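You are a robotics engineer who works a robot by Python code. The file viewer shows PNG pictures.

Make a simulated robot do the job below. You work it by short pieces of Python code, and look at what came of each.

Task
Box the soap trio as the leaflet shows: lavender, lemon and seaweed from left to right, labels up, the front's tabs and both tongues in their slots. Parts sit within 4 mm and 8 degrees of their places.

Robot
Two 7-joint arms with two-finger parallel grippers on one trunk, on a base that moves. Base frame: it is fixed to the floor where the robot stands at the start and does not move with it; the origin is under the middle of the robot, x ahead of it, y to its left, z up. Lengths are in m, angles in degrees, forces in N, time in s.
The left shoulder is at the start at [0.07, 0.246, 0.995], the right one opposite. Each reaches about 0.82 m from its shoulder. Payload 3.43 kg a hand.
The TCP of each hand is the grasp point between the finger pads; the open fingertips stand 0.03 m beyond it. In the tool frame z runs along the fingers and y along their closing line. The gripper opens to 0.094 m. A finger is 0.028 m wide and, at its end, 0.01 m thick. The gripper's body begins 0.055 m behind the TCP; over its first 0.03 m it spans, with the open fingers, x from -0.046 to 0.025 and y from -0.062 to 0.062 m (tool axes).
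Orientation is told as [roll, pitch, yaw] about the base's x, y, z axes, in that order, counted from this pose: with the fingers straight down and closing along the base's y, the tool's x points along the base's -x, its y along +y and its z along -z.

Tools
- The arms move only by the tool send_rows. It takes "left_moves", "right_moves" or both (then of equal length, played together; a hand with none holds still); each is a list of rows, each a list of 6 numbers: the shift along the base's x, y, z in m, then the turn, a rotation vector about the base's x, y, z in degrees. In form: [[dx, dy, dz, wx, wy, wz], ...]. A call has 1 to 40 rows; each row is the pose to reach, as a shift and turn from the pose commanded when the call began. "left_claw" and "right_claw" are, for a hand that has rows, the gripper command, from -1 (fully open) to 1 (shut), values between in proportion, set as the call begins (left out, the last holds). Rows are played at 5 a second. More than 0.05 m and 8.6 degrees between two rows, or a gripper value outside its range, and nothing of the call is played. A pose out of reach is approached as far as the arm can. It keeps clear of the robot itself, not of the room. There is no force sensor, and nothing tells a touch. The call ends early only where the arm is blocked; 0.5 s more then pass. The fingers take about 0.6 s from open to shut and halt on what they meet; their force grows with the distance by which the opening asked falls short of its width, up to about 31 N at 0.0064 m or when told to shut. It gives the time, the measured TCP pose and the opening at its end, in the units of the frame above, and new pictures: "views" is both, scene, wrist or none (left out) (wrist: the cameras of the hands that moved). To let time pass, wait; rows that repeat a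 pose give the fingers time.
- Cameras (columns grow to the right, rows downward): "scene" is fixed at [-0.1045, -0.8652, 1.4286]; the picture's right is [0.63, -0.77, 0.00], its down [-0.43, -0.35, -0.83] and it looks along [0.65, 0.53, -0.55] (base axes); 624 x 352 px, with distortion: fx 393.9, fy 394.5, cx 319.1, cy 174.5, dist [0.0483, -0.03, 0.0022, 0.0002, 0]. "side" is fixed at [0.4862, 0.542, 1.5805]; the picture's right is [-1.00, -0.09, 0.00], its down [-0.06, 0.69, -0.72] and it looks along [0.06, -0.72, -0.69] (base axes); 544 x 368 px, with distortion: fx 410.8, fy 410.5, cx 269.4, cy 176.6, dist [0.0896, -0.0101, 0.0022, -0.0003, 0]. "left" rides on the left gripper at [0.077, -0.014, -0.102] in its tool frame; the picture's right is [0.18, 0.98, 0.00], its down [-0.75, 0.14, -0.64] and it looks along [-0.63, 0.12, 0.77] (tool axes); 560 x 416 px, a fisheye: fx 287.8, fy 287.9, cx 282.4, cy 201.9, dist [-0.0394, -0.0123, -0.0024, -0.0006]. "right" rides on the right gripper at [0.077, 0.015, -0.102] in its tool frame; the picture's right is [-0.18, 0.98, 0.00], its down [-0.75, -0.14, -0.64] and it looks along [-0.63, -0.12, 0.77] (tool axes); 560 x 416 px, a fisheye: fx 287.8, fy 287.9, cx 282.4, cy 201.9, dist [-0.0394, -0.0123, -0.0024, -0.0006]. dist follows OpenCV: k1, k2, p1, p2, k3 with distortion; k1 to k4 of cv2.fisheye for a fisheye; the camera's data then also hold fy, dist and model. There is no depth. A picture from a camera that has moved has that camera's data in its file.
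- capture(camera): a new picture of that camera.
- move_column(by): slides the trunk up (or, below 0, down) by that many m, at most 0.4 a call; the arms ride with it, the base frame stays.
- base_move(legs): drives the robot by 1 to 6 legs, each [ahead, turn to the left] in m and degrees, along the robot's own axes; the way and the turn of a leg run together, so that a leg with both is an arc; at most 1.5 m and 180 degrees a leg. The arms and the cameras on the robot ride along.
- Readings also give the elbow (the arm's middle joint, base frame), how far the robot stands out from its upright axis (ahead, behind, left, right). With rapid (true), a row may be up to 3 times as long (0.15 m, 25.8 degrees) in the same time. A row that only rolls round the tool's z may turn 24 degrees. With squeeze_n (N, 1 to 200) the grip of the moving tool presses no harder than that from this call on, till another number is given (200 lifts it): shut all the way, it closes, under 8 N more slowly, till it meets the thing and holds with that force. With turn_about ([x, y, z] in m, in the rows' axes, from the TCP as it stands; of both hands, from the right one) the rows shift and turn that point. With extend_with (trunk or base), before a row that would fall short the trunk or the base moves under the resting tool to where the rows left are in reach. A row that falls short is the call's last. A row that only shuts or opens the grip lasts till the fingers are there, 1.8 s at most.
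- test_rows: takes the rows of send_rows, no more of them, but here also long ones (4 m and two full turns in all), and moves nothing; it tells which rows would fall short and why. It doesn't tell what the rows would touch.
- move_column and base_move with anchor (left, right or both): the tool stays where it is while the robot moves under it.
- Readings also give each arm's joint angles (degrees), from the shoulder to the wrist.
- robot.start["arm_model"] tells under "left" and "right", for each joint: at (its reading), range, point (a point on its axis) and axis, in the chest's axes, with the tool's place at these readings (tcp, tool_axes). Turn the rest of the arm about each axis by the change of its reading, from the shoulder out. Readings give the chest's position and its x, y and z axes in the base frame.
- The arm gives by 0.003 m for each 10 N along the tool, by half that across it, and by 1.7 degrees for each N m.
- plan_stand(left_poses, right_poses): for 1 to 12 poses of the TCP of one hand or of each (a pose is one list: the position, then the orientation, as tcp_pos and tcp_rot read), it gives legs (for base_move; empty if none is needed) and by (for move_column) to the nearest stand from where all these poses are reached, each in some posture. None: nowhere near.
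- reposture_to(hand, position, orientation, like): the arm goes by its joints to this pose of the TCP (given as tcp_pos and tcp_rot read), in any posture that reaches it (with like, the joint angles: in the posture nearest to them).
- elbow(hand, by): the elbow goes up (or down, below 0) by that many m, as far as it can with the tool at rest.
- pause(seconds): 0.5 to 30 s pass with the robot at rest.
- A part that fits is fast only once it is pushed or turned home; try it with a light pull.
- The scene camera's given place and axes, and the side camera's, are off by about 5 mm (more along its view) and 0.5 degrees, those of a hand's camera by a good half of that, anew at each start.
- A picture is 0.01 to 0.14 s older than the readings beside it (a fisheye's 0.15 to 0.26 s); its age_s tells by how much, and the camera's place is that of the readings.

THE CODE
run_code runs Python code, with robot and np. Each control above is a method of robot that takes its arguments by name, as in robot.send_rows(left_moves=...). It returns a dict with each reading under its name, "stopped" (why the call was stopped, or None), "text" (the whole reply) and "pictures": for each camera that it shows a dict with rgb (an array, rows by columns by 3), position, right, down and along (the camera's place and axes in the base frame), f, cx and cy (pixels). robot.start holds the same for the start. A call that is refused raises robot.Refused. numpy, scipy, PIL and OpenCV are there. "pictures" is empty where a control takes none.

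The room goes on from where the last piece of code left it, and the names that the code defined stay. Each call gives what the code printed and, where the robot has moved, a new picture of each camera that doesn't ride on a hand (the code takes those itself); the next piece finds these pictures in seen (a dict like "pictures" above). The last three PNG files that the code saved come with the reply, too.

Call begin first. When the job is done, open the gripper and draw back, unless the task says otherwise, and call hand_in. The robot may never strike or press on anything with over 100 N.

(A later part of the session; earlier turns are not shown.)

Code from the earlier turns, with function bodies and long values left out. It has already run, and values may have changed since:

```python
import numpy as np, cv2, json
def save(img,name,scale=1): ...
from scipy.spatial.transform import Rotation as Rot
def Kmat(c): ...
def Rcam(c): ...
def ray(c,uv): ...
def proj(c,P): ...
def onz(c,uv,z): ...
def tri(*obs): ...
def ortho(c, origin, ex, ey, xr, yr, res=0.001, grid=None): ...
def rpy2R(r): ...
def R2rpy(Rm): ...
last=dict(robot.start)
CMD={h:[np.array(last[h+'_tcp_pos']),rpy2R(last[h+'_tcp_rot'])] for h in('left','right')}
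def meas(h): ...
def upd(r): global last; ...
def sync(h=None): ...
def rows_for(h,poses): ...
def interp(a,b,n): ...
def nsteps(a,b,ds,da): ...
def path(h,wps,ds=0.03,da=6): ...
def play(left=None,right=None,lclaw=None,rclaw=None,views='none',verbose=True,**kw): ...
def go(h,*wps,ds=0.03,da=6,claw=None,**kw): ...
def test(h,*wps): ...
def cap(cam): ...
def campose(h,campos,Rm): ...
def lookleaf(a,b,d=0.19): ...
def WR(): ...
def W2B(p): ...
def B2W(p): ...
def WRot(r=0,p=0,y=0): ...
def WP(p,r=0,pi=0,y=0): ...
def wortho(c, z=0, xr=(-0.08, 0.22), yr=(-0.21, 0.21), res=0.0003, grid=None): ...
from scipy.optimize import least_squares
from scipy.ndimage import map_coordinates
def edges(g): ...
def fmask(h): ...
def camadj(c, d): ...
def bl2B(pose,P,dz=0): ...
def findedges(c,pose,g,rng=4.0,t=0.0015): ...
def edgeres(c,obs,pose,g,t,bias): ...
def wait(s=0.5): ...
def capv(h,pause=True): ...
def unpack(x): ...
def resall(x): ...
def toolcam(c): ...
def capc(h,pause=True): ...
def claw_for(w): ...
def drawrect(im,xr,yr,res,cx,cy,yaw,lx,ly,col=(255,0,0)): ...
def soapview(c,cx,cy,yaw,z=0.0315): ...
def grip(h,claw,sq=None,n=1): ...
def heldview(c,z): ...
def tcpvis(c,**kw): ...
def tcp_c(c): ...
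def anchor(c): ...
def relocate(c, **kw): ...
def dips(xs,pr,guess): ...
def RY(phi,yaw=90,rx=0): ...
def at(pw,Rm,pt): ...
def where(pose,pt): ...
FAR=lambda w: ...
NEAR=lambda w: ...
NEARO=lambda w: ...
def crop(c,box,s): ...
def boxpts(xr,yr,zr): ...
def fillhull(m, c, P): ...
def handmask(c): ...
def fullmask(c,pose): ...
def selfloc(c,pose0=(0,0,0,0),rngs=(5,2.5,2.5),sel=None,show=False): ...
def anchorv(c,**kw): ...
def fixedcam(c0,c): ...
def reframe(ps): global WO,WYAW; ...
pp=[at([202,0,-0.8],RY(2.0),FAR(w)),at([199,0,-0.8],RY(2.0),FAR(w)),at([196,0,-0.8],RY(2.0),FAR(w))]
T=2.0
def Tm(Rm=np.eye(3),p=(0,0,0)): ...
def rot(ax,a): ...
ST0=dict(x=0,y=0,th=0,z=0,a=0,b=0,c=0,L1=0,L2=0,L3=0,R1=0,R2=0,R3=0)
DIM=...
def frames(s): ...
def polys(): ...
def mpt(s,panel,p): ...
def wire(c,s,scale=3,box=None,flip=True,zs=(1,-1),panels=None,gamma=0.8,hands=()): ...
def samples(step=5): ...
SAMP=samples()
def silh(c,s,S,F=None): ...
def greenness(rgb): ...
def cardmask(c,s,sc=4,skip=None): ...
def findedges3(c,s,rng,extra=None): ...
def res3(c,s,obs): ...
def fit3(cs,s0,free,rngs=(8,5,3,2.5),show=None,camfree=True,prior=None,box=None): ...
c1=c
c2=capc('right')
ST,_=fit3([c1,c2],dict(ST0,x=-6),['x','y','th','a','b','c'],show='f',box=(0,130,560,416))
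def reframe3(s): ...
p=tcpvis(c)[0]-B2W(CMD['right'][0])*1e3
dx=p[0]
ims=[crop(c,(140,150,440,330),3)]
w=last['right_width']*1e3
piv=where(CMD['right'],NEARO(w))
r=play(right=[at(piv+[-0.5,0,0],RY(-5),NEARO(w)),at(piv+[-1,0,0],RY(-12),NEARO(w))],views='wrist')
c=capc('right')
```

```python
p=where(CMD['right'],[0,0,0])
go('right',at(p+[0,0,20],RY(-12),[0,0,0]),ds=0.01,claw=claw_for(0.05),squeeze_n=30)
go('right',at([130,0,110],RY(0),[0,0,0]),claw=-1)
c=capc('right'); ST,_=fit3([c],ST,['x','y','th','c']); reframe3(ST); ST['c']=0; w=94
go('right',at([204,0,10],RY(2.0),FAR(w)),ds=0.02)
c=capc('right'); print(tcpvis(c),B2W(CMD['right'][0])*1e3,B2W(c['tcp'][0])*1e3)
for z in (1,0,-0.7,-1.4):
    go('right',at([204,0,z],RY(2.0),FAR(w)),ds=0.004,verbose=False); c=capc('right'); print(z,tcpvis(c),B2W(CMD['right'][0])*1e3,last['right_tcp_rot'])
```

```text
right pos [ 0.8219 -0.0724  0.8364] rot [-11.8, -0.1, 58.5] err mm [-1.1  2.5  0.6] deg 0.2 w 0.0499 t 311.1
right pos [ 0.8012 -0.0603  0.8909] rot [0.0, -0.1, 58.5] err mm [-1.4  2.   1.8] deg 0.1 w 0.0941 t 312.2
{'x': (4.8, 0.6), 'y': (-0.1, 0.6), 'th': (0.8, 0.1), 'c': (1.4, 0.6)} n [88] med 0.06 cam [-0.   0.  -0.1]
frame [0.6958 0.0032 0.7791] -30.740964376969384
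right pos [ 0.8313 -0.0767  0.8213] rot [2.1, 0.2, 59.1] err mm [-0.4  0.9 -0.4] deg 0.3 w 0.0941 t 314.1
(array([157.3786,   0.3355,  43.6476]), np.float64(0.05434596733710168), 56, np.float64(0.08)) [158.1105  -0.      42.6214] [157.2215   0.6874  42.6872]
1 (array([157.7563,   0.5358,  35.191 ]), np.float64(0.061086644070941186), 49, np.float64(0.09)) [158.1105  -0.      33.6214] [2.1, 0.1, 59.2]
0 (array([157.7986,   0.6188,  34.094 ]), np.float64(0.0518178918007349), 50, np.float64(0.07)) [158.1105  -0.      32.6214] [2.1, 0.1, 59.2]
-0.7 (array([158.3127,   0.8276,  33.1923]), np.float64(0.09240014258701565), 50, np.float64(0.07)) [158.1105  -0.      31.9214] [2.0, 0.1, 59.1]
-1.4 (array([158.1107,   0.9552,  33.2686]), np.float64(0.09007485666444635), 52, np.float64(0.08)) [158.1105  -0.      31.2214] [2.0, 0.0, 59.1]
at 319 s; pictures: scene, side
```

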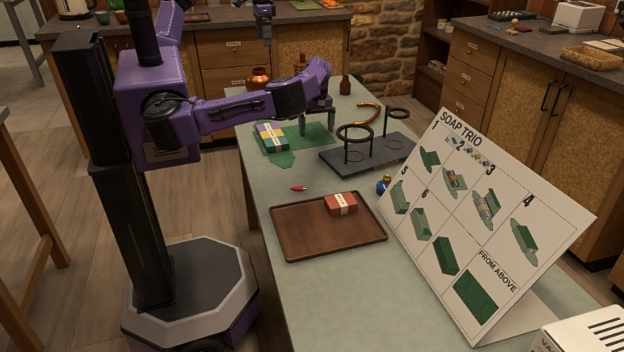

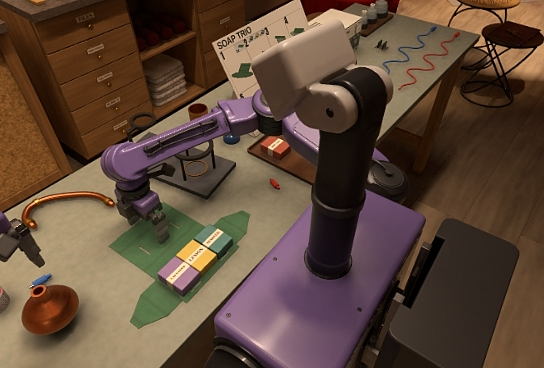

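```python
wl=campose('left',W2B([-0.03,0.27,0.12]),WRot(0,-53,-58))
test('left',(wl[0]+[0,0,0.1],wl[1]),wl)
go('left',(wl[0]+[0,0,0.1],wl[1]),wl,da=8)
pp=[at([204,0,-0.9],RY(2.0),FAR(w)),at([200,0,-0.9],RY(2.0),FAR(w)),at([197,0,-0.9],RY(2.0),FAR(w))]
for th,sl in[(1.5,4.5),(5,6.5),(10,9)]:
    a=np.radians(th); pp.append(at([41-sl+158.4*np.cos(a),0,-0.9+158.4*np.sin(a)],RY(2.0),FAR(w)))
play(right=pp)
c1=capc('right'); c2=capc('left',False)
s,_=fit3([c1,c2],dict(ST,x=-9,a=7,b=3,c=2),['x','y','th','a','b','c'],show='f',box=(0,130,560,416))
```

```text
every row is in reach
left pos [0.8242 0.1244 0.9007] rot [0.1, -53.2, -88.9] err mm [-0.7  1.3  1.5] deg 0.2 w 0.0942 t 322.0
right pos [ 0.8177 -0.068   0.8389] rot [2.1, 0.2, 59.3] err mm [-0.3  1.5  0.6] deg 0.2 w 0.0941 t 323.8
{'x': (-8.3, 0.7), 'y': (0.9, 1.0), 'th': (-0.2, 0.0), 'a': (-0.3, 0.3), 'b': (0.4, 0.3), 'c': (0.5, 0.4)} n [82, 122] med 0.07 cam [-0.1  0.5  1.   0.1 -1.1 -0.2]
at 324 s; pictures: scene, side, f0.png, f1.png
```

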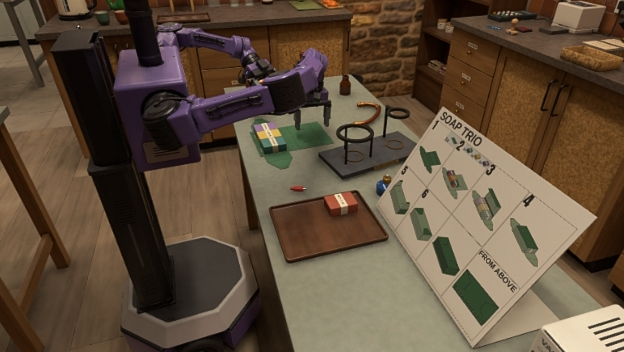

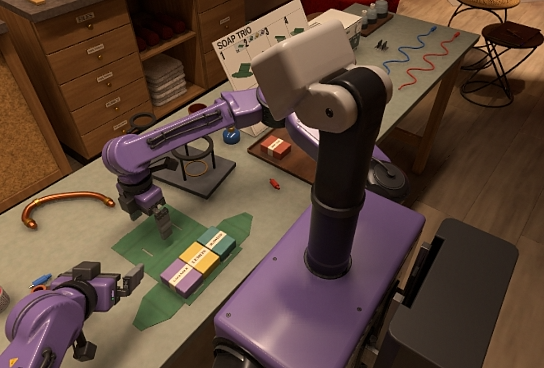

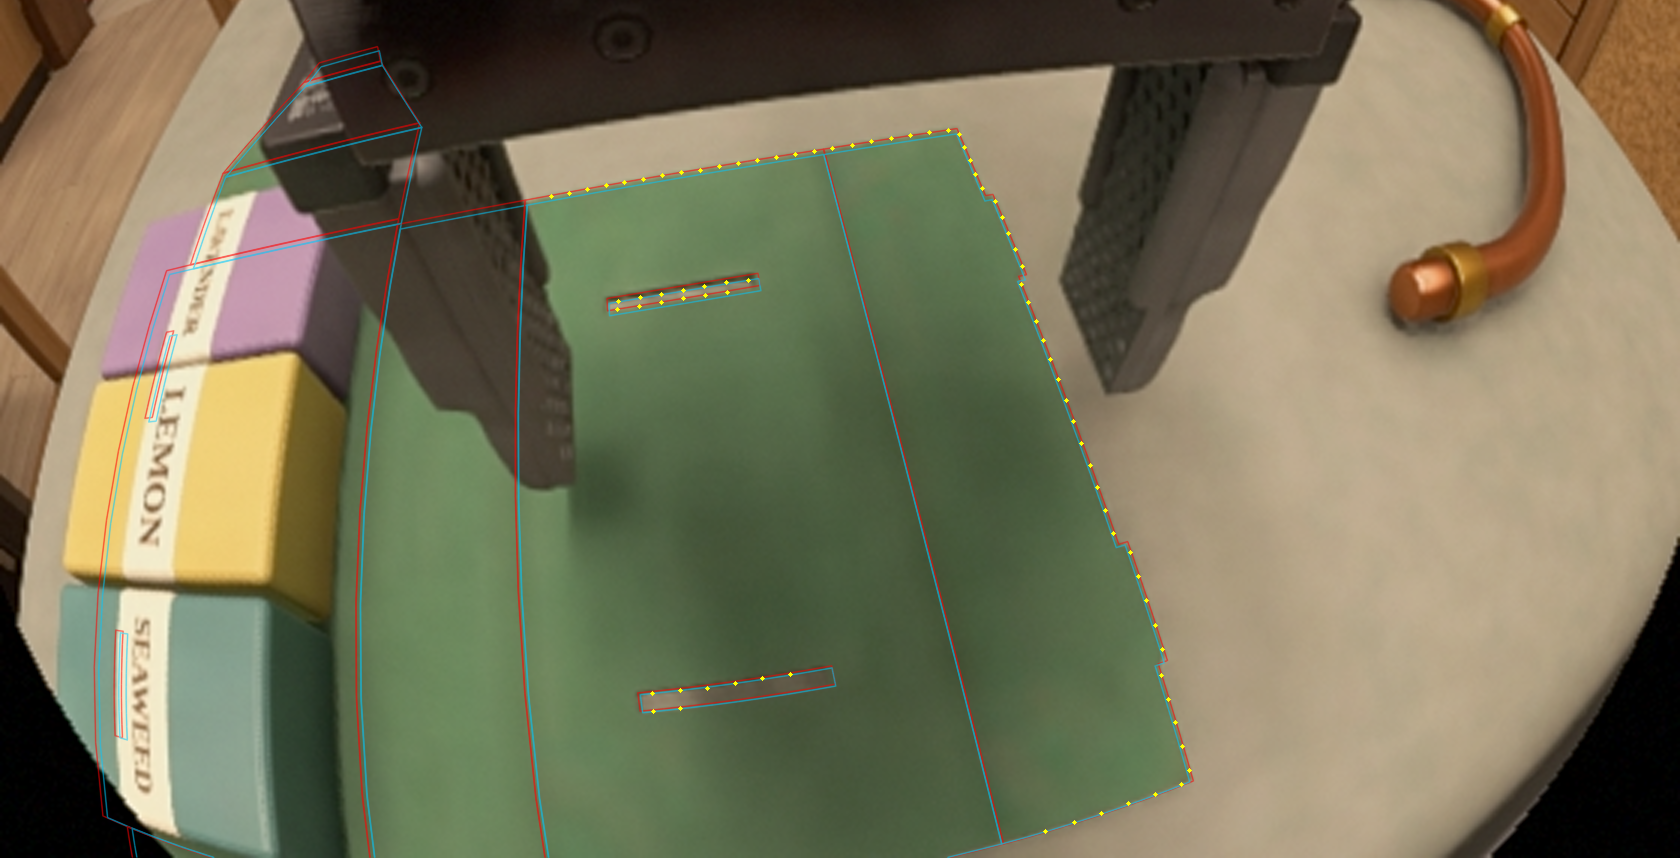

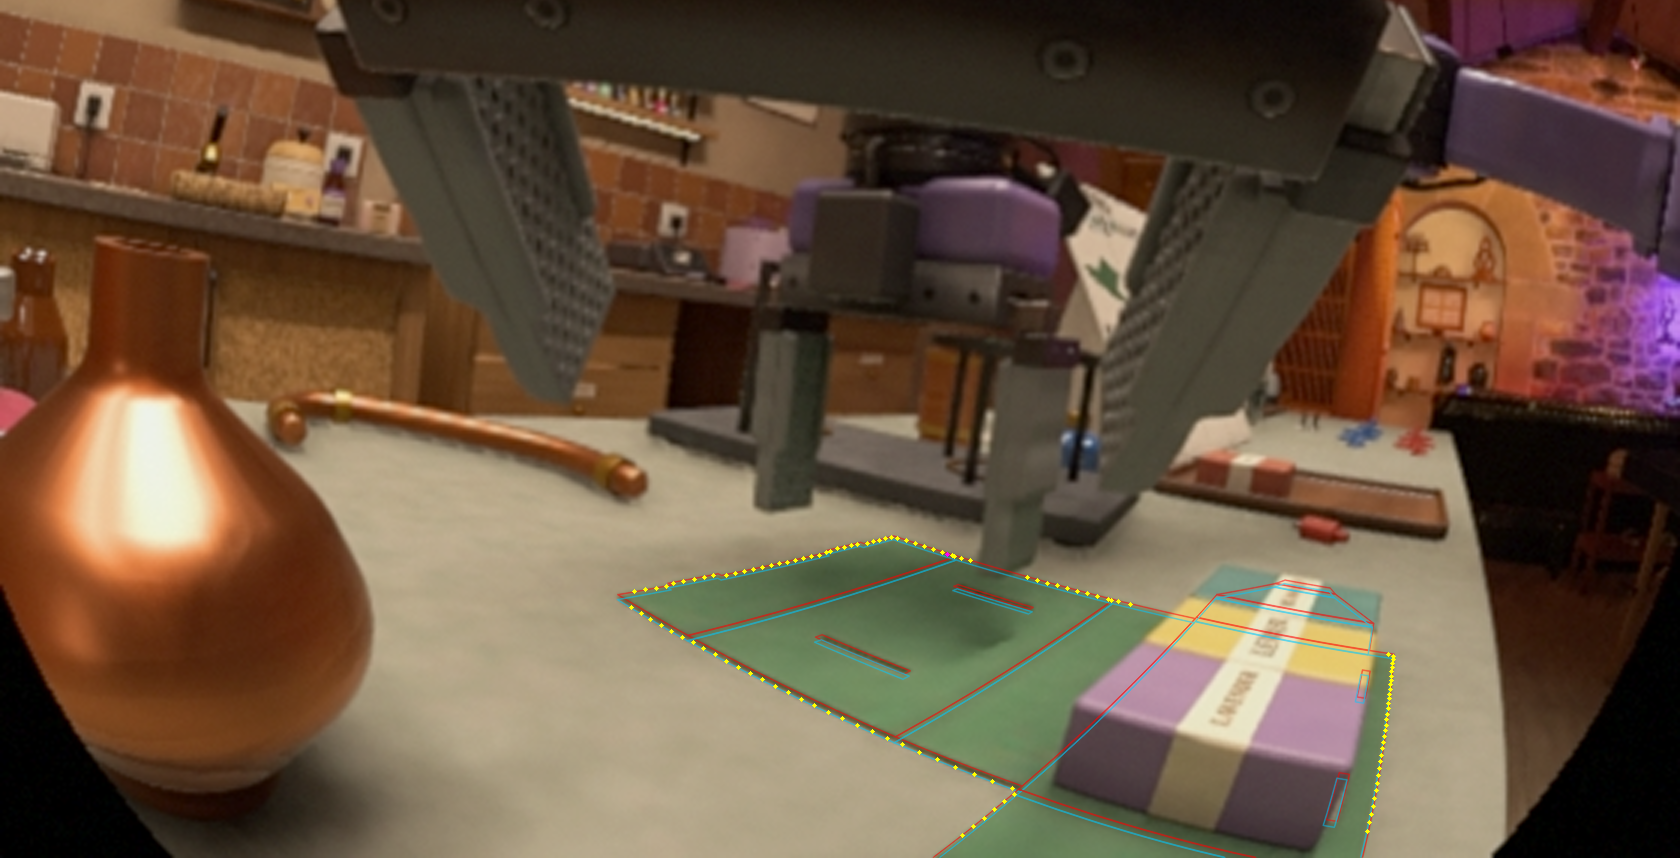

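```python
ST.update(x=s['x'],y=s['y'],th=s['th']); reframe3(ST)
go('right',at([205,0,25],RY(2.0),FAR(w)),at([205,0,8],RY(2.0),FAR(w)),ds=0.02)
c=capc('right'); print(tcpvis(c),B2W(CMD['right'][0])*1e3)
pp=[at([204,0,1],RY(2.0),FAR(w)),at([204,0,-0.9],RY(2.0),FAR(w)),at([204,0,-0.9],RY(2.0),FAR(w)),at([200,0,-0.9],RY(2.0),FAR(w)),at([197,0,-0.9],RY(2.0),FAR(w))]
for th,sl,ph,d in[(1.5,4.5,2,0),(4.5,7,5,0),(9,10,12,1),(14,12,20,4),(19,13,28,8),(24,14,34,13),(29,14,38,17)]:
    a=np.radians(th); pp.append(at([41-sl+158.4*np.cos(a),0,-0.9+158.4*np.sin(a)],RY(ph),[0,-47,31-d]))
print(robot.test_rows(right_moves=rows_for('right',pp))['text'])
play(right=pp)
c1=capc('right'); c2=capc('left',False)
save(c1['rgb'][::-1,::-1],'a.png',2); save(c2['rgb'][::-1,::-1],'b.png',2)
```

```text
frame [0.6892 0.0082 0.7791] -30.911538768363815
right pos [ 0.8257 -0.0743  0.8181] rot [2.3, 0.3, 59.1] err mm [ 0.  -0.8 -1.6] deg 0.4 w 0.0941 t 325.1
(array([159.9979,   0.0266,  40.2866]), np.float64(-0.038017260347878334), 51, np.float64(0.11)) [159.1105   0.      40.6214]
every row is in reach
right pos [ 0.8072 -0.0605  0.8971] rot [38.0, 0.2, 59.1] err mm [0.4 1.7 2.1] deg 0.2 w 0.0941 t 328.5
at 329 s; pictures: scene, side, a.png, b.png
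```

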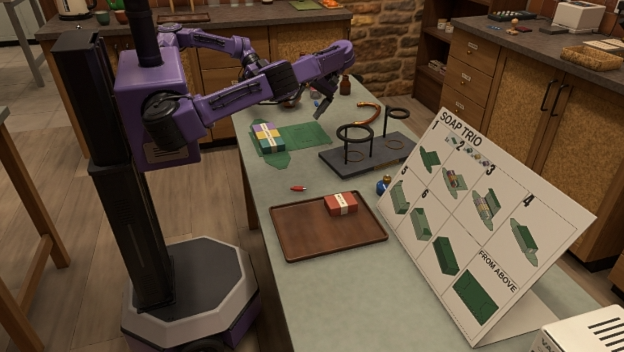

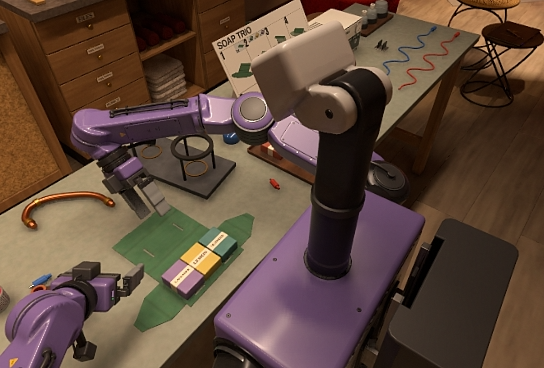

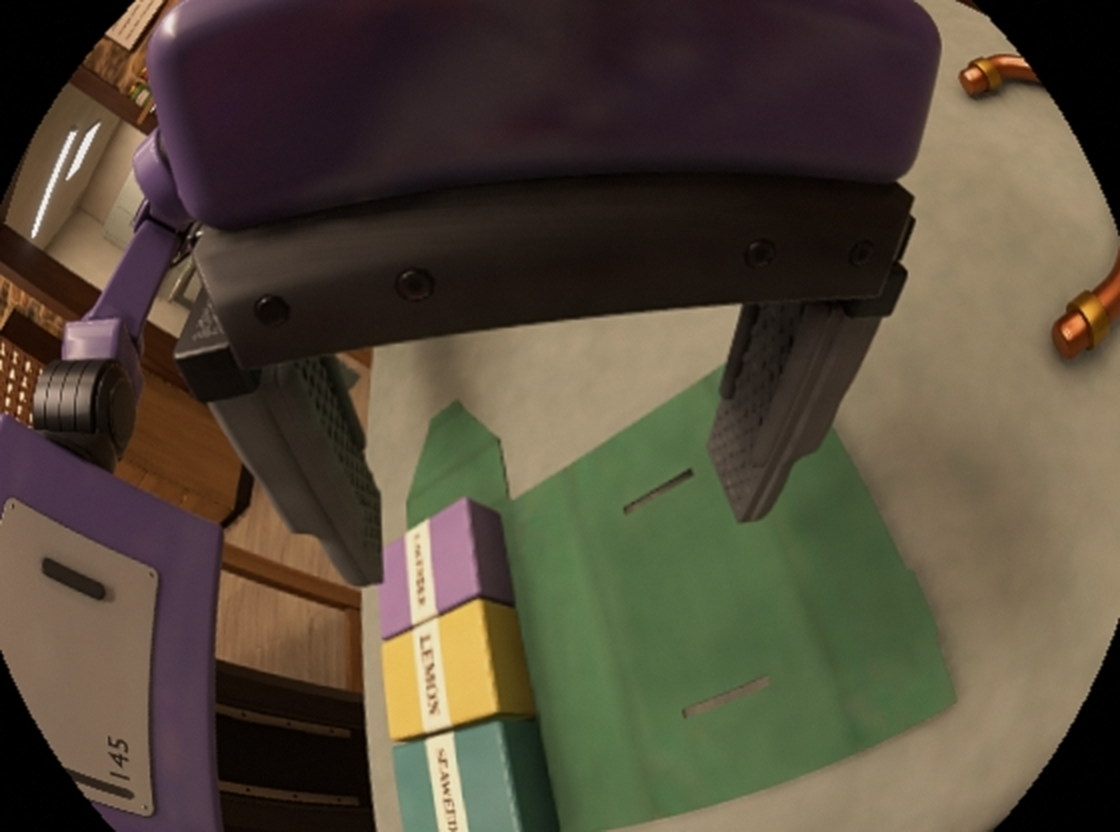

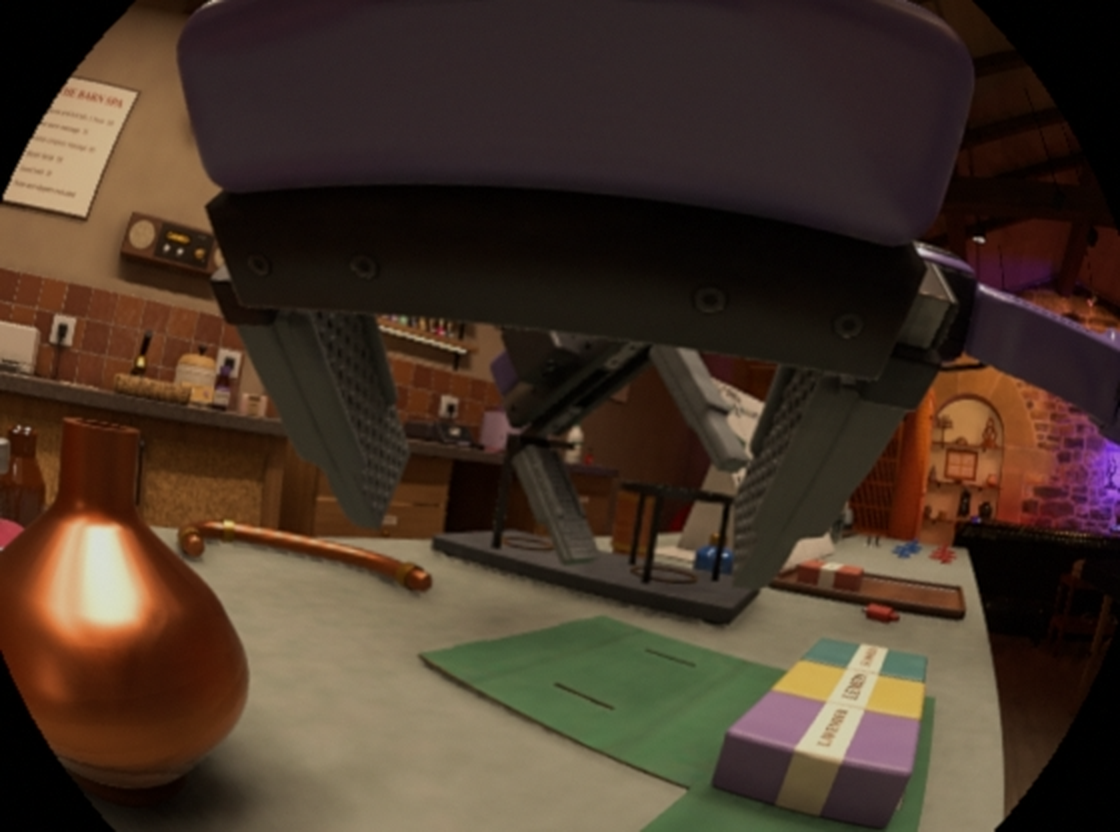

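```python
s,_=fit3([c1,c2],dict(ST,x=-4),['x','y','th','a','b','c'])
ST.update(x=s['x'],y=s['y'],th=s['th']); reframe3(ST)
go('right',at([205,0,45],RY(2.0),FAR(w)),at([205,0,8],RY(2.0),FAR(w)),ds=0.02)
c=capc('right'); print(tcpvis(c),B2W(CMD['right'][0])*1e3)
play(right=[at([204,0,1],RY(2.0),FAR(w)),at([204,0,-0.9],RY(2.0),FAR(w)),at([204,0,-0.9],RY(2.0),FAR(w)),at([200,0,-0.9],RY(2.0),FAR(w)),at([198,0,-0.9],RY(2.0),FAR(w))])
ims=[];ims2=[]
def two():
    c1=capc('right'); c2=capc('left',False); s,_=fit3([c1,c2],dict(ST,x=-2),['x','y','th','a','b','c'],rngs=(5,3))
    print('tip',where(tcp_c(c1),FAR(w)))
    ims.append(crop(c2,(190,270,330,350),6)); ims2.append(crop(c1,(280,200,420,280),6))
two()
for x,z in[(197,1),(196,3),(195,6)]:
    play(right=[at([x,0,z],RY(2.0),FAR(w))],verbose=False); two()
save(np.vstack([np.hstack(ims[:2]),np.hstack(ims[2:])]),'a.png');save(np.vstack([np.hstack(ims2[:2]),np.hstack(ims2[2:])]),'b.png')
```

```text
{'x': (-4.9, 1.4), 'y': (0.5, 2.0), 'th': (-0.2, 0.0), 'a': (0.8, 0.2), 'b': (0.7, 0.4), 'c': (0.3, 0.4)} n [118, 108] med 0.08 cam [ 1.5  0.6  1.  -0.3 -0.7  0. ]
frame [0.6853 0.0111 0.7791] -31.08458385713943
right pos [ 0.8215 -0.0684  0.8206] rot [2.0, -0.1, 58.9] err mm [-0.   2.6  0.9] deg 0.1 w 0.0941 t 331.2
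(array([158.3136,   2.3495,  39.7001]), np.float64(-0.03074545866057422), 40, np.float64(0.06)) [159.1105   0.      40.6214]
right pos [ 0.8162 -0.0669  0.8105] rot [2.0, 0.0, 59.0] err mm [ 0.7  0.5 -0.3] deg 0.1 w 0.0941 t 332.9
{'x': (-1.0, 1.0), 'y': (0.4, 0.8), 'th': (0.1, 0.0), 'a': (0.5, 0.3), 'b': (1.0, 0.5), 'c': (0.3, 0.6)} n [34, 90] med 0.07 cam [ 0.5  0.3  0.3 -0.6 -0.3 -0.2]
tip [197.8477   1.2161   0.1173]
{'x': (-2.3, 0.7), 'y': (0.5, 0.8), 'th': (0.0, 0.0), 'a': (0.8, 0.3), 'b': (1.3, 0.5), 'c': (0.4, 0.6)} n [33, 81] med 0.07 cam [ 0.4  2.2  1.  -0.4 -0.2 -0.2]
tip [197.5418  -0.5708   0.9868]
{'x': (-1.9, 1.1), 'y': (1.1, 0.9), 'th': (0.1, 0.0), 'a': (1.3, 0.4), 'b': (1.2, 0.5), 'c': (1.0, 0.7)} n [33, 75] med 0.08 cam [-0.6  1.9  1.8  0.6 -0.3 -0.1]
tip [198.0892   1.0243   3.1487]
{'x': (-3.5, 1.0), 'y': (0.2, 1.1), 'th': (0.0, 0.0), 'a': (2.2, 0.4), 'b': (1.8, 0.5), 'c': (1.0, 0.7)} n [34, 67] med 0.07 cam [ 0.5  0.6  2.1 -0.5 -0.6 -0.1]
tip [194.6826   0.5089   6.6775]
at 337 s; pictures: scene, side, a.png, b.png
```

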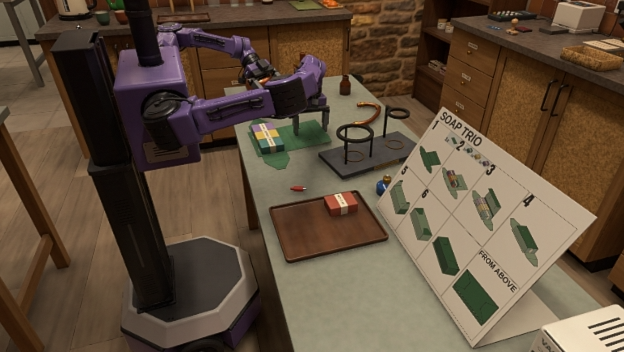

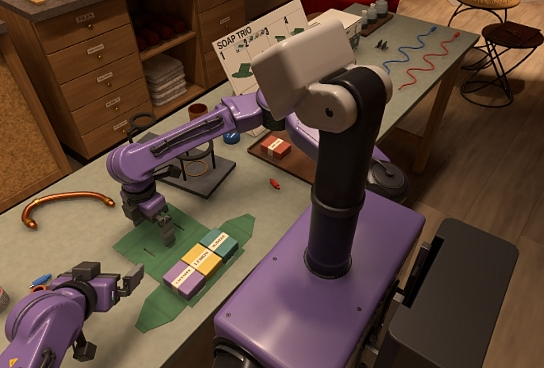

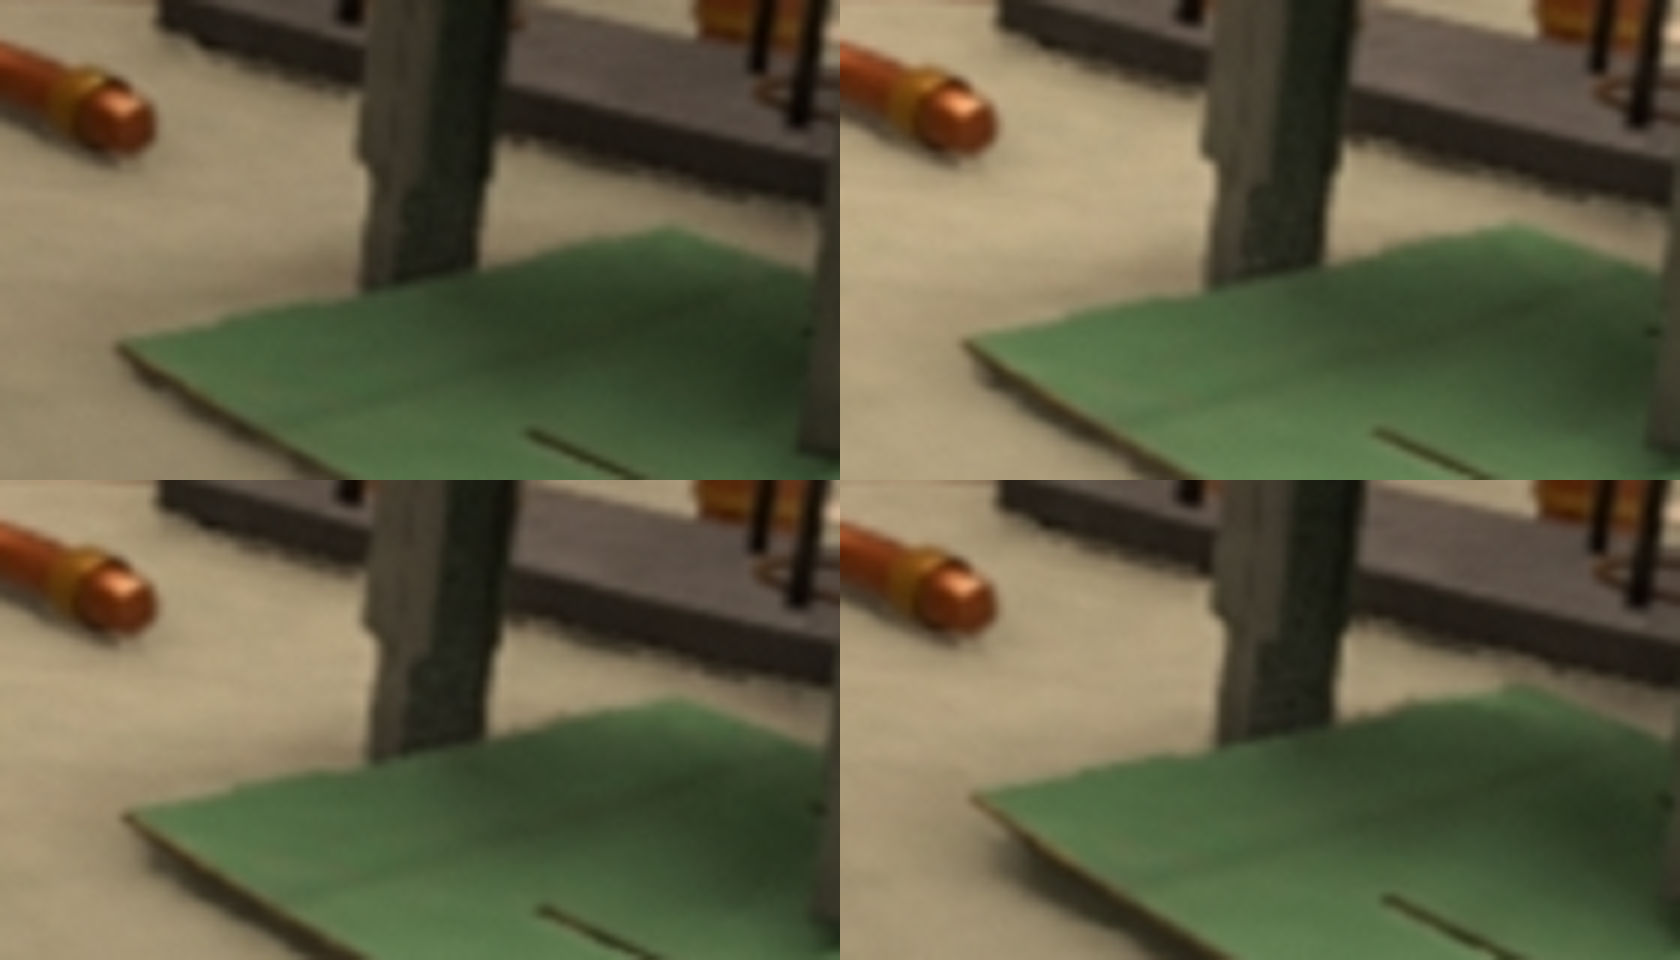

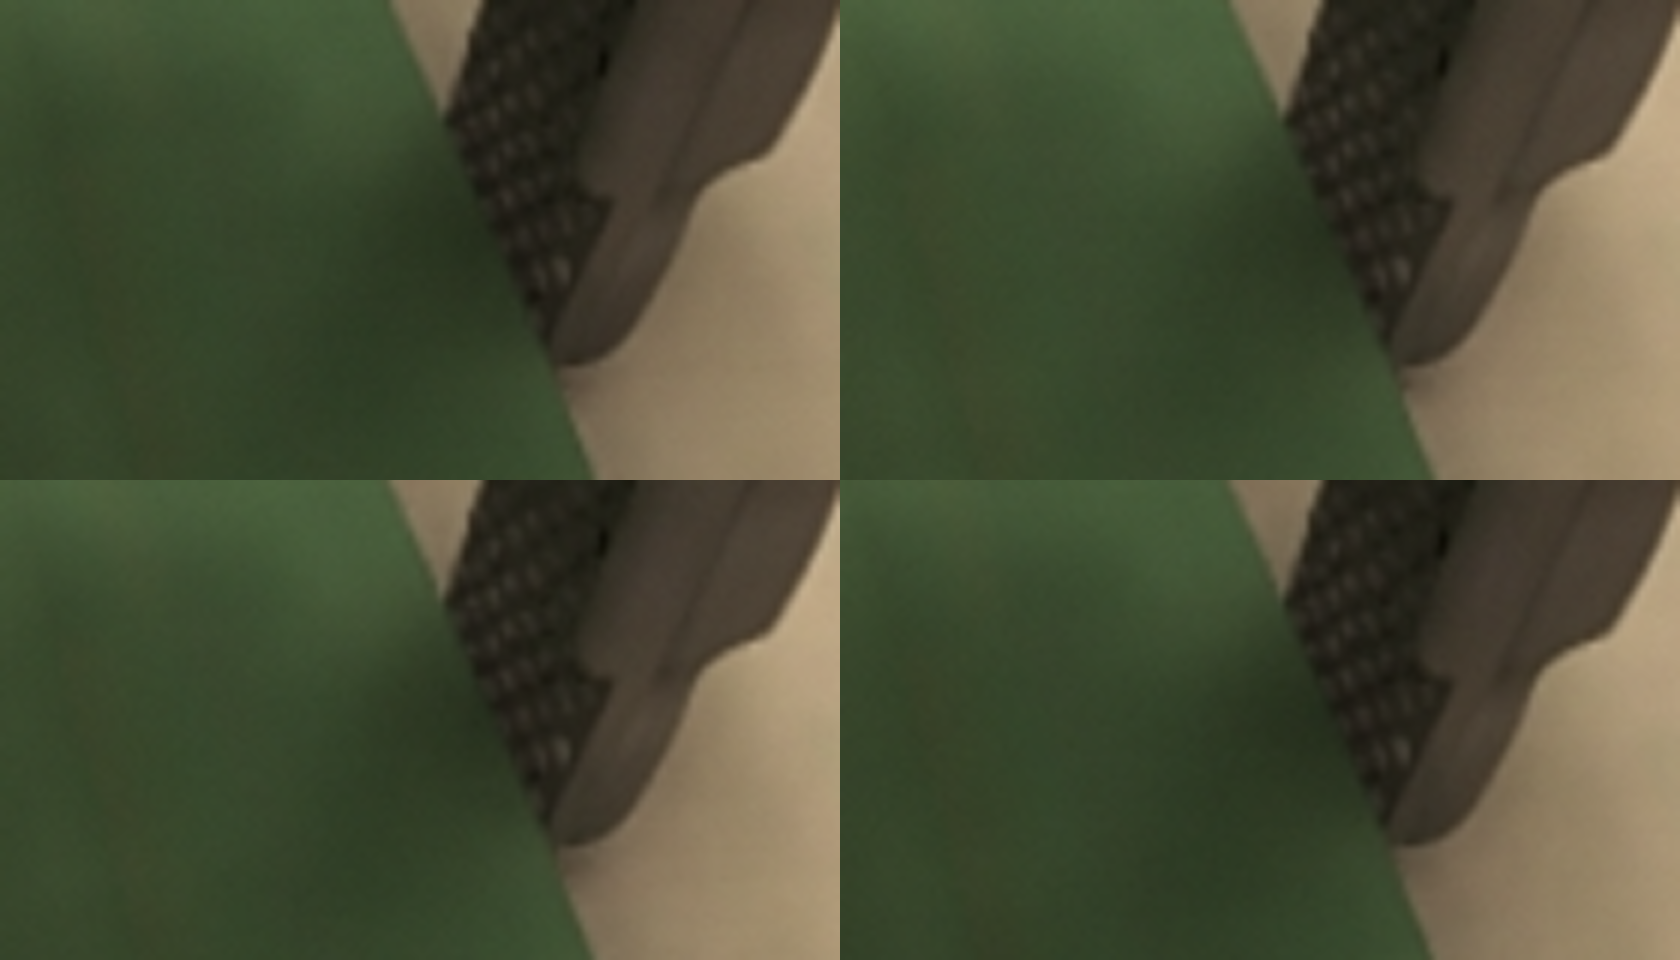

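```python
ims=[];ims2=[]
S=dict(ST,x=-3.5,a=2.2,b=1.8,c=1.0)
def two(S,free=('x','y','th','a','b','c'),box=(150,230,390,370)):
    c1=capc('right'); c2=capc('left',False); s,cc=fit3([c1,c2],S,list(free),rngs=(9,6,3,3))
    print('tip',where(tcp_c(cc[0]),FAR(w)),'edge',mpt(s,'front',[37.1,0,0]))
    ims.append(wire(cc[1],s,3,box)); return s
for x,z in[(193,11),(190.5,17),(187,24),(183,31)]:
    play(right=[at([x,0,z],RY(2.0),FAR(w))],verbose=False); S=two(dict(S,a=S['a']+1.3,b=S['b']+1,x=S['x']-1.5))
    if mpt(S,'front',[37.1,0,0])[2]<z: break
while len(ims)<4: ims.append(ims[-1]*0)
save(np.vstack([np.hstack(ims[:2]),np.hstack(ims[2:])]),'a.png')
```

```text
{'x': (-5.6, 2.2), 'y': (0.6, 1.4), 'th': (-0.1, 0.1), 'a': (3.2, 0.4), 'b': (2.6, 0.6), 'c': (0.6, 0.8)} n [34, 61] med 0.07 cam [ 0.7 -0.1 -2.2 -0.7  0.1 -0. ]
tip [194.8826   0.5205   8.0966] edge [193.1399   0.3423  15.7784]
{'x': (-7.2, 0.7), 'y': (0.9, 0.6), 'th': (0.1, 0.1), 'a': (4.3, 0.4), 'b': (4.1, 0.6), 'c': (0.3, 0.8)} n [32, 44] med 0.08 cam [ 0.4  0.  -2.7 -0.4 -0.   0. ]
tip [192.6958   1.3342  13.5794] edge [190.8668   1.1776  21.3785]
{'x': (-9.5, 0.5), 'y': (0.8, 0.5), 'th': (-0.1, 0.0), 'a': (5.7, 0.4), 'b': (6.1, 1.0), 'c': (-0.7, 1.9)} n [42, 39] med 0.07 cam [-0.2  0.1  0.1  0.2 -0.1  0. ]
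tip [187.778    0.7097  24.3479] edge [187.3501   0.4021  28.7842]
{'x': (-12.0, 0.5), 'y': (1.2, 0.5), 'th': (0.1, 0.1), 'a': (6.7, 0.5), 'b': (10.2, 0.7), 'c': (-7.8, 1.2)} n [41, 38] med 0.08 cam [ 0.3 -0.1 -1.4 -0.3  0.1 -0. ]
tip [184.4136   1.5067  29.7364] edge [183.17     1.439   35.3117]
at 341 s; pictures: scene, side, a.png
```

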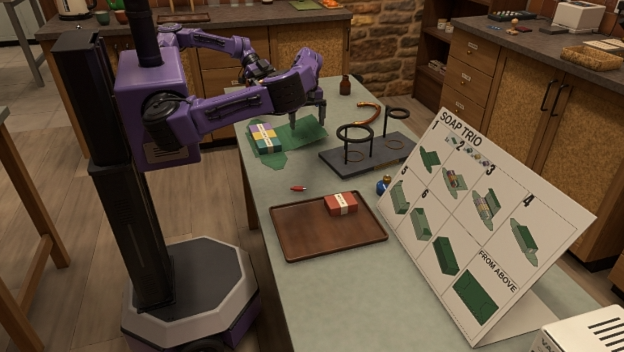

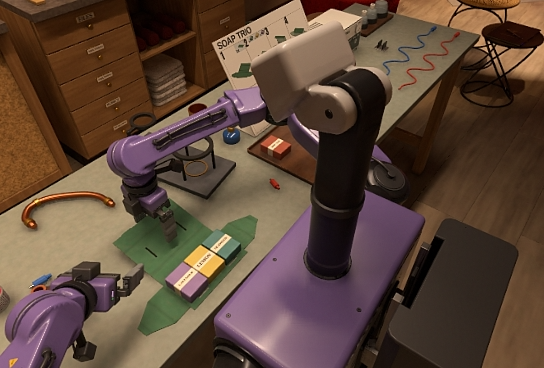

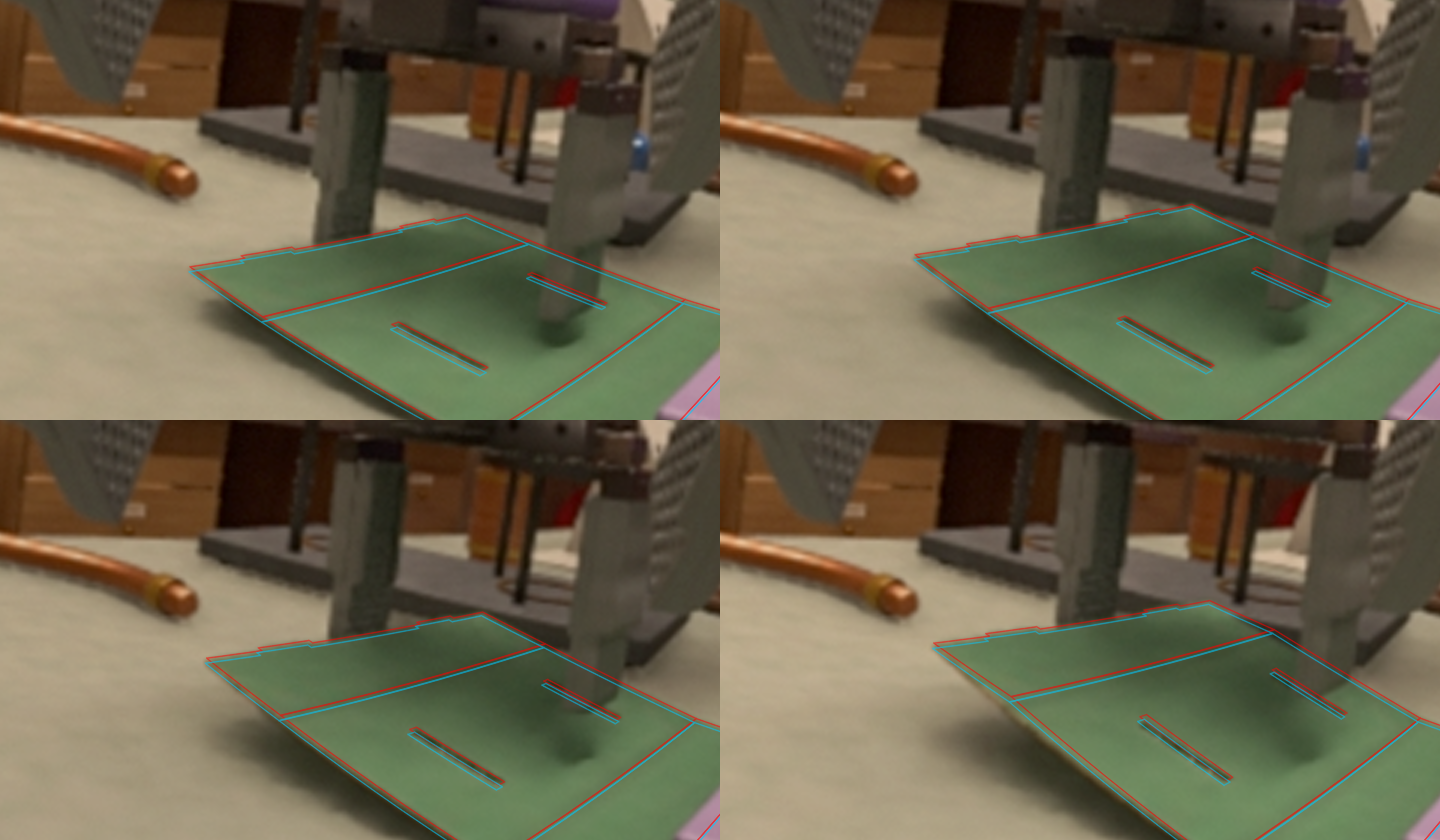

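```python
ims=[]
S=dict(S,a=7.5,b=6.5,c=2.0); print(mpt(S,'front',[37.1,0,0]))
for k in range(4):
    pp=[]
    for j in range(3):
        S=dict(S,a=S['a']+1.2,b=S['b']+1.0,c=S['c']+0.35,x=S['x']-0.5); e=mpt(S,'front',[37.1,0,0])
        pp.append(at([e[0],0,e[2]-4.5],RY(2.0),FAR(w)))
    play(right=pp,verbose=False); c1=capc('right'); c2=capc('left',False); print(e,where(tcp_c(c1),FAR(w)))
    ims.append(wire(c2,S,3,(150,200,410,370)))
save(np.vstack([np.hstack(ims[:2]),np.hstack(ims[2:])]),'a.png'); save(wire(c1,S,3),'b.png')
```

```text
[183.2456   1.4391  36.1934]
[176.8605   1.4343  52.2997] [177.4634   1.0099  48.5209]
[168.7009   1.4279  67.7289] [169.1156   1.7784  62.8627]
[158.8603   1.4198  82.2788] [159.4558   1.7787  78.0961]
[147.4558   1.4102  95.7602] [146.8688   1.4584  91.5156]
at 347 s; pictures: scene, side, a.png, b.png
```

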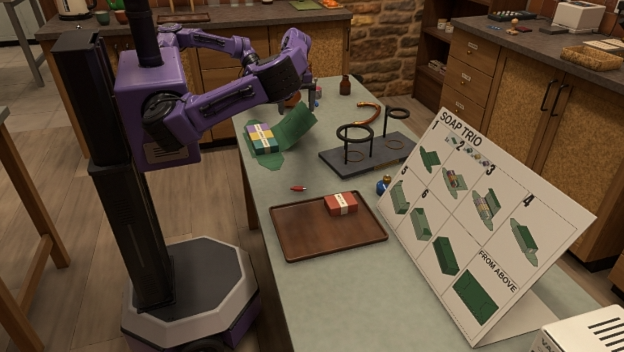

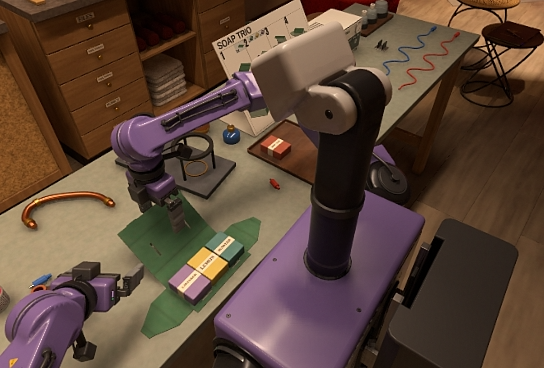

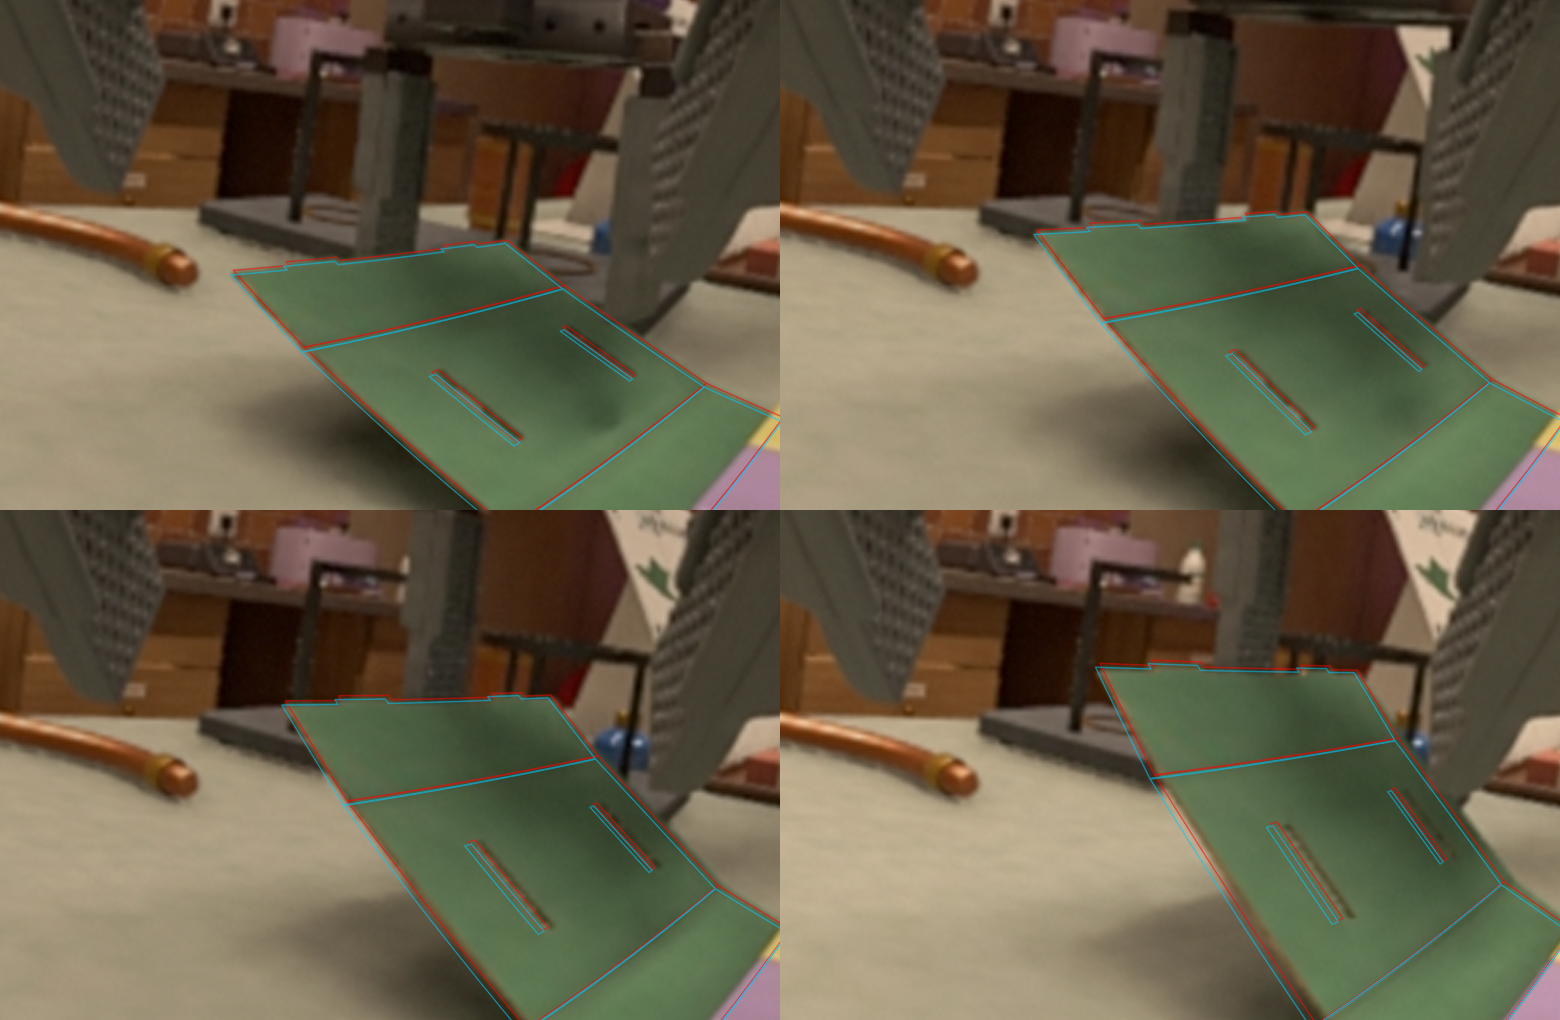

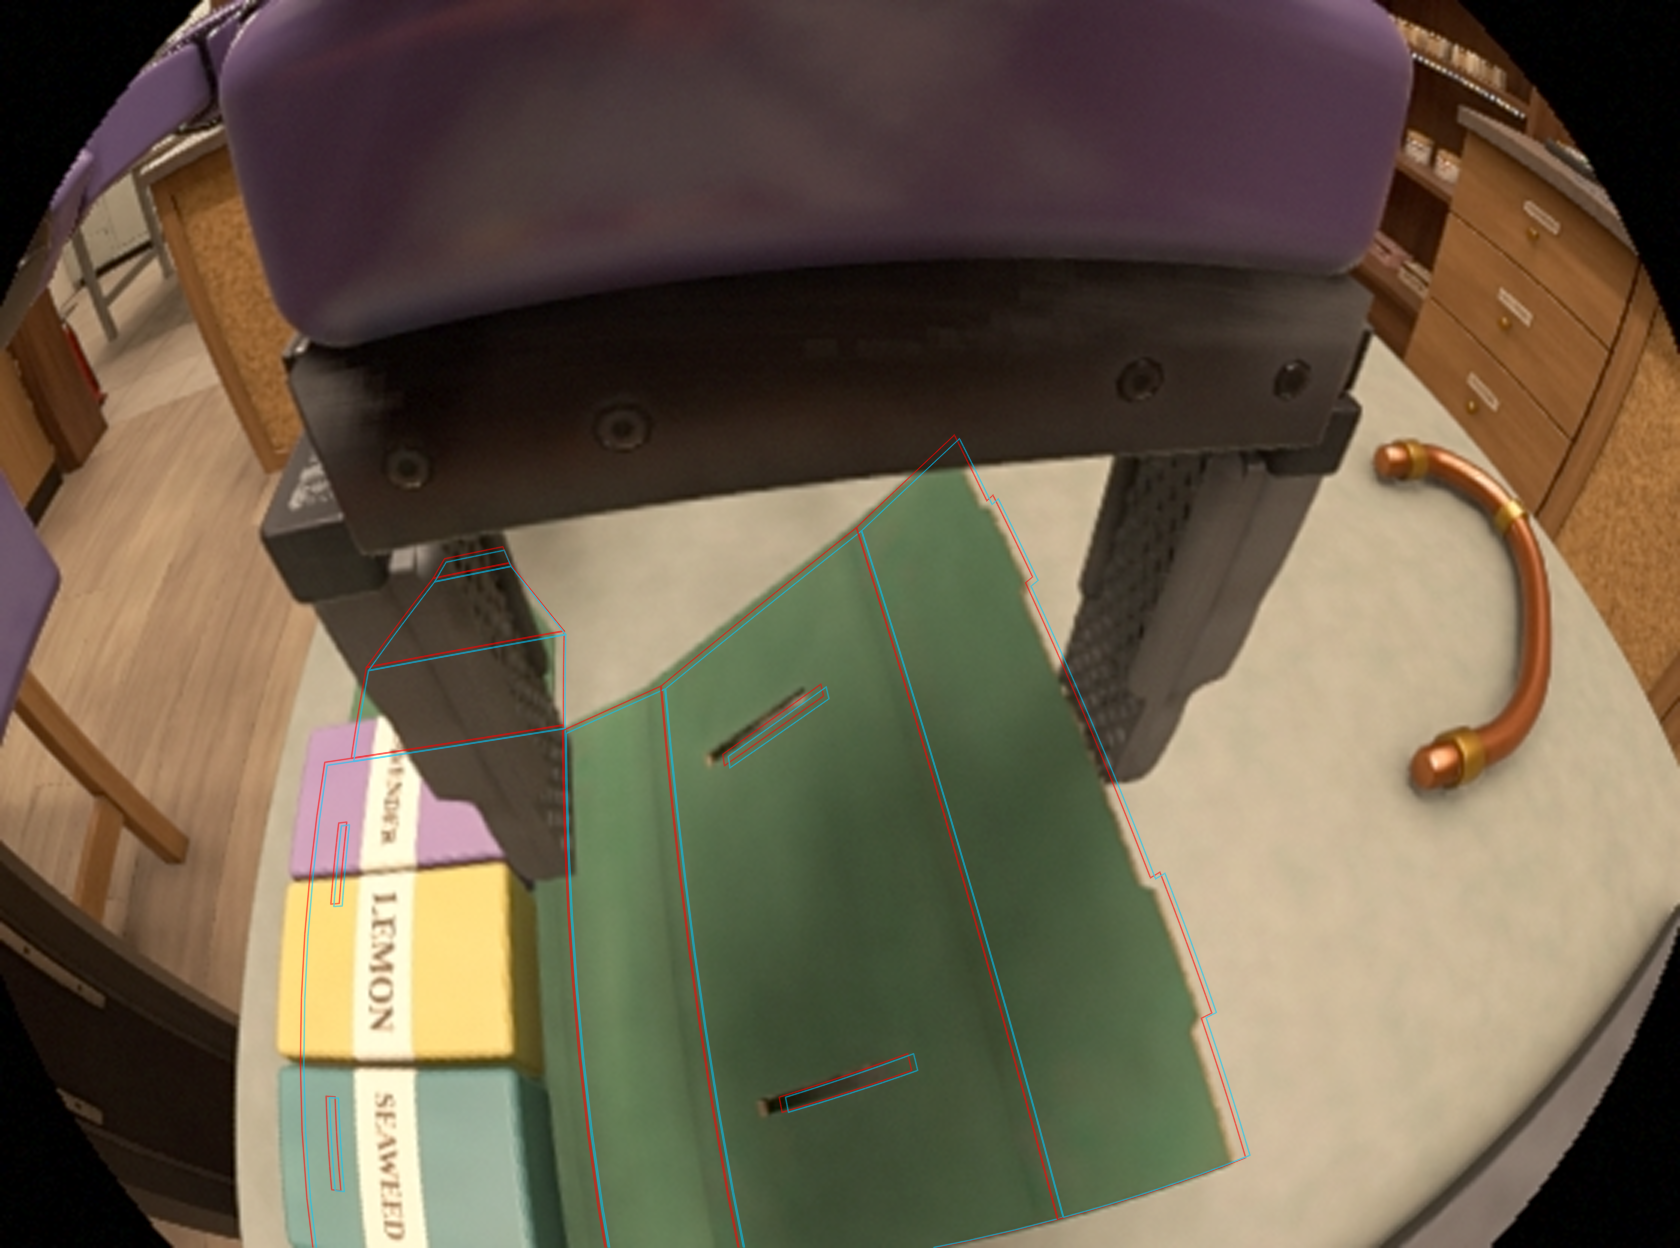

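```python
S,_=fit3([c1,c2],dict(S,x=-20.5),['x','y','th','a','b','c'],rngs=(6,4,3))
e=mpt(S,'front',[37.1,0,0]); e0=where(CMD['right'],[0,-47,26.5]); print(e,e0)
pp=[]; S1=dict(S); off=e0-e
for j in range(1,13):
    f=j/12; S1=dict(S,a=S['a']+8*f,b=S['b']+7*f,c=S['c']+2.5*f); e=mpt(S1,'front',[37.1,0,0])+off
    pp.append(at([e[0],0,e[2]],RY(2+22*f),[0,-47,26.5-6*f]))
print(robot.test_rows(right_moves=rows_for('right',pp))['text'])
play(right=pp); c1=capc('right'); c2=capc('left',False)
S,cc=fit3([c1,c2],S1,['x','y','th','a','b','c'],rngs=(9,6,4,3),show='f')
```

```text
{'x': (-22.0, 0.6), 'y': (1.2, 0.9), 'th': (-0.2, 0.1), 'a': (24.4, 0.5), 'b': (14.7, 0.5), 'c': (2.2, 0.8)} n [61, 27] med 0.10 cam [ 0.1 -0.5  0.3 -0.1  0.5  0. ]
[146.2806   0.5185  93.5214] [147.6128  -0.      95.7574]
every row is in reach
right pos [ 0.7591 -0.0318  0.9403] rot [23.7, -0.2, 58.8] err mm [0.  1.5 0.8] deg 0.4 w 0.0941 t 350.1
{'x': (-28.2, 1.4), 'y': (0.4, 1.0), 'th': (-0.0, 0.0), 'a': (36.7, 0.3), 'b': (14.1, 0.4), 'c': (6.0, 0.5)} n [109, 21] med 0.10 cam [-0.6 -0.2  1.5  0.7  0.2  1.5]
at 351 s; pictures: scene, side, f0.png, f1.png
```

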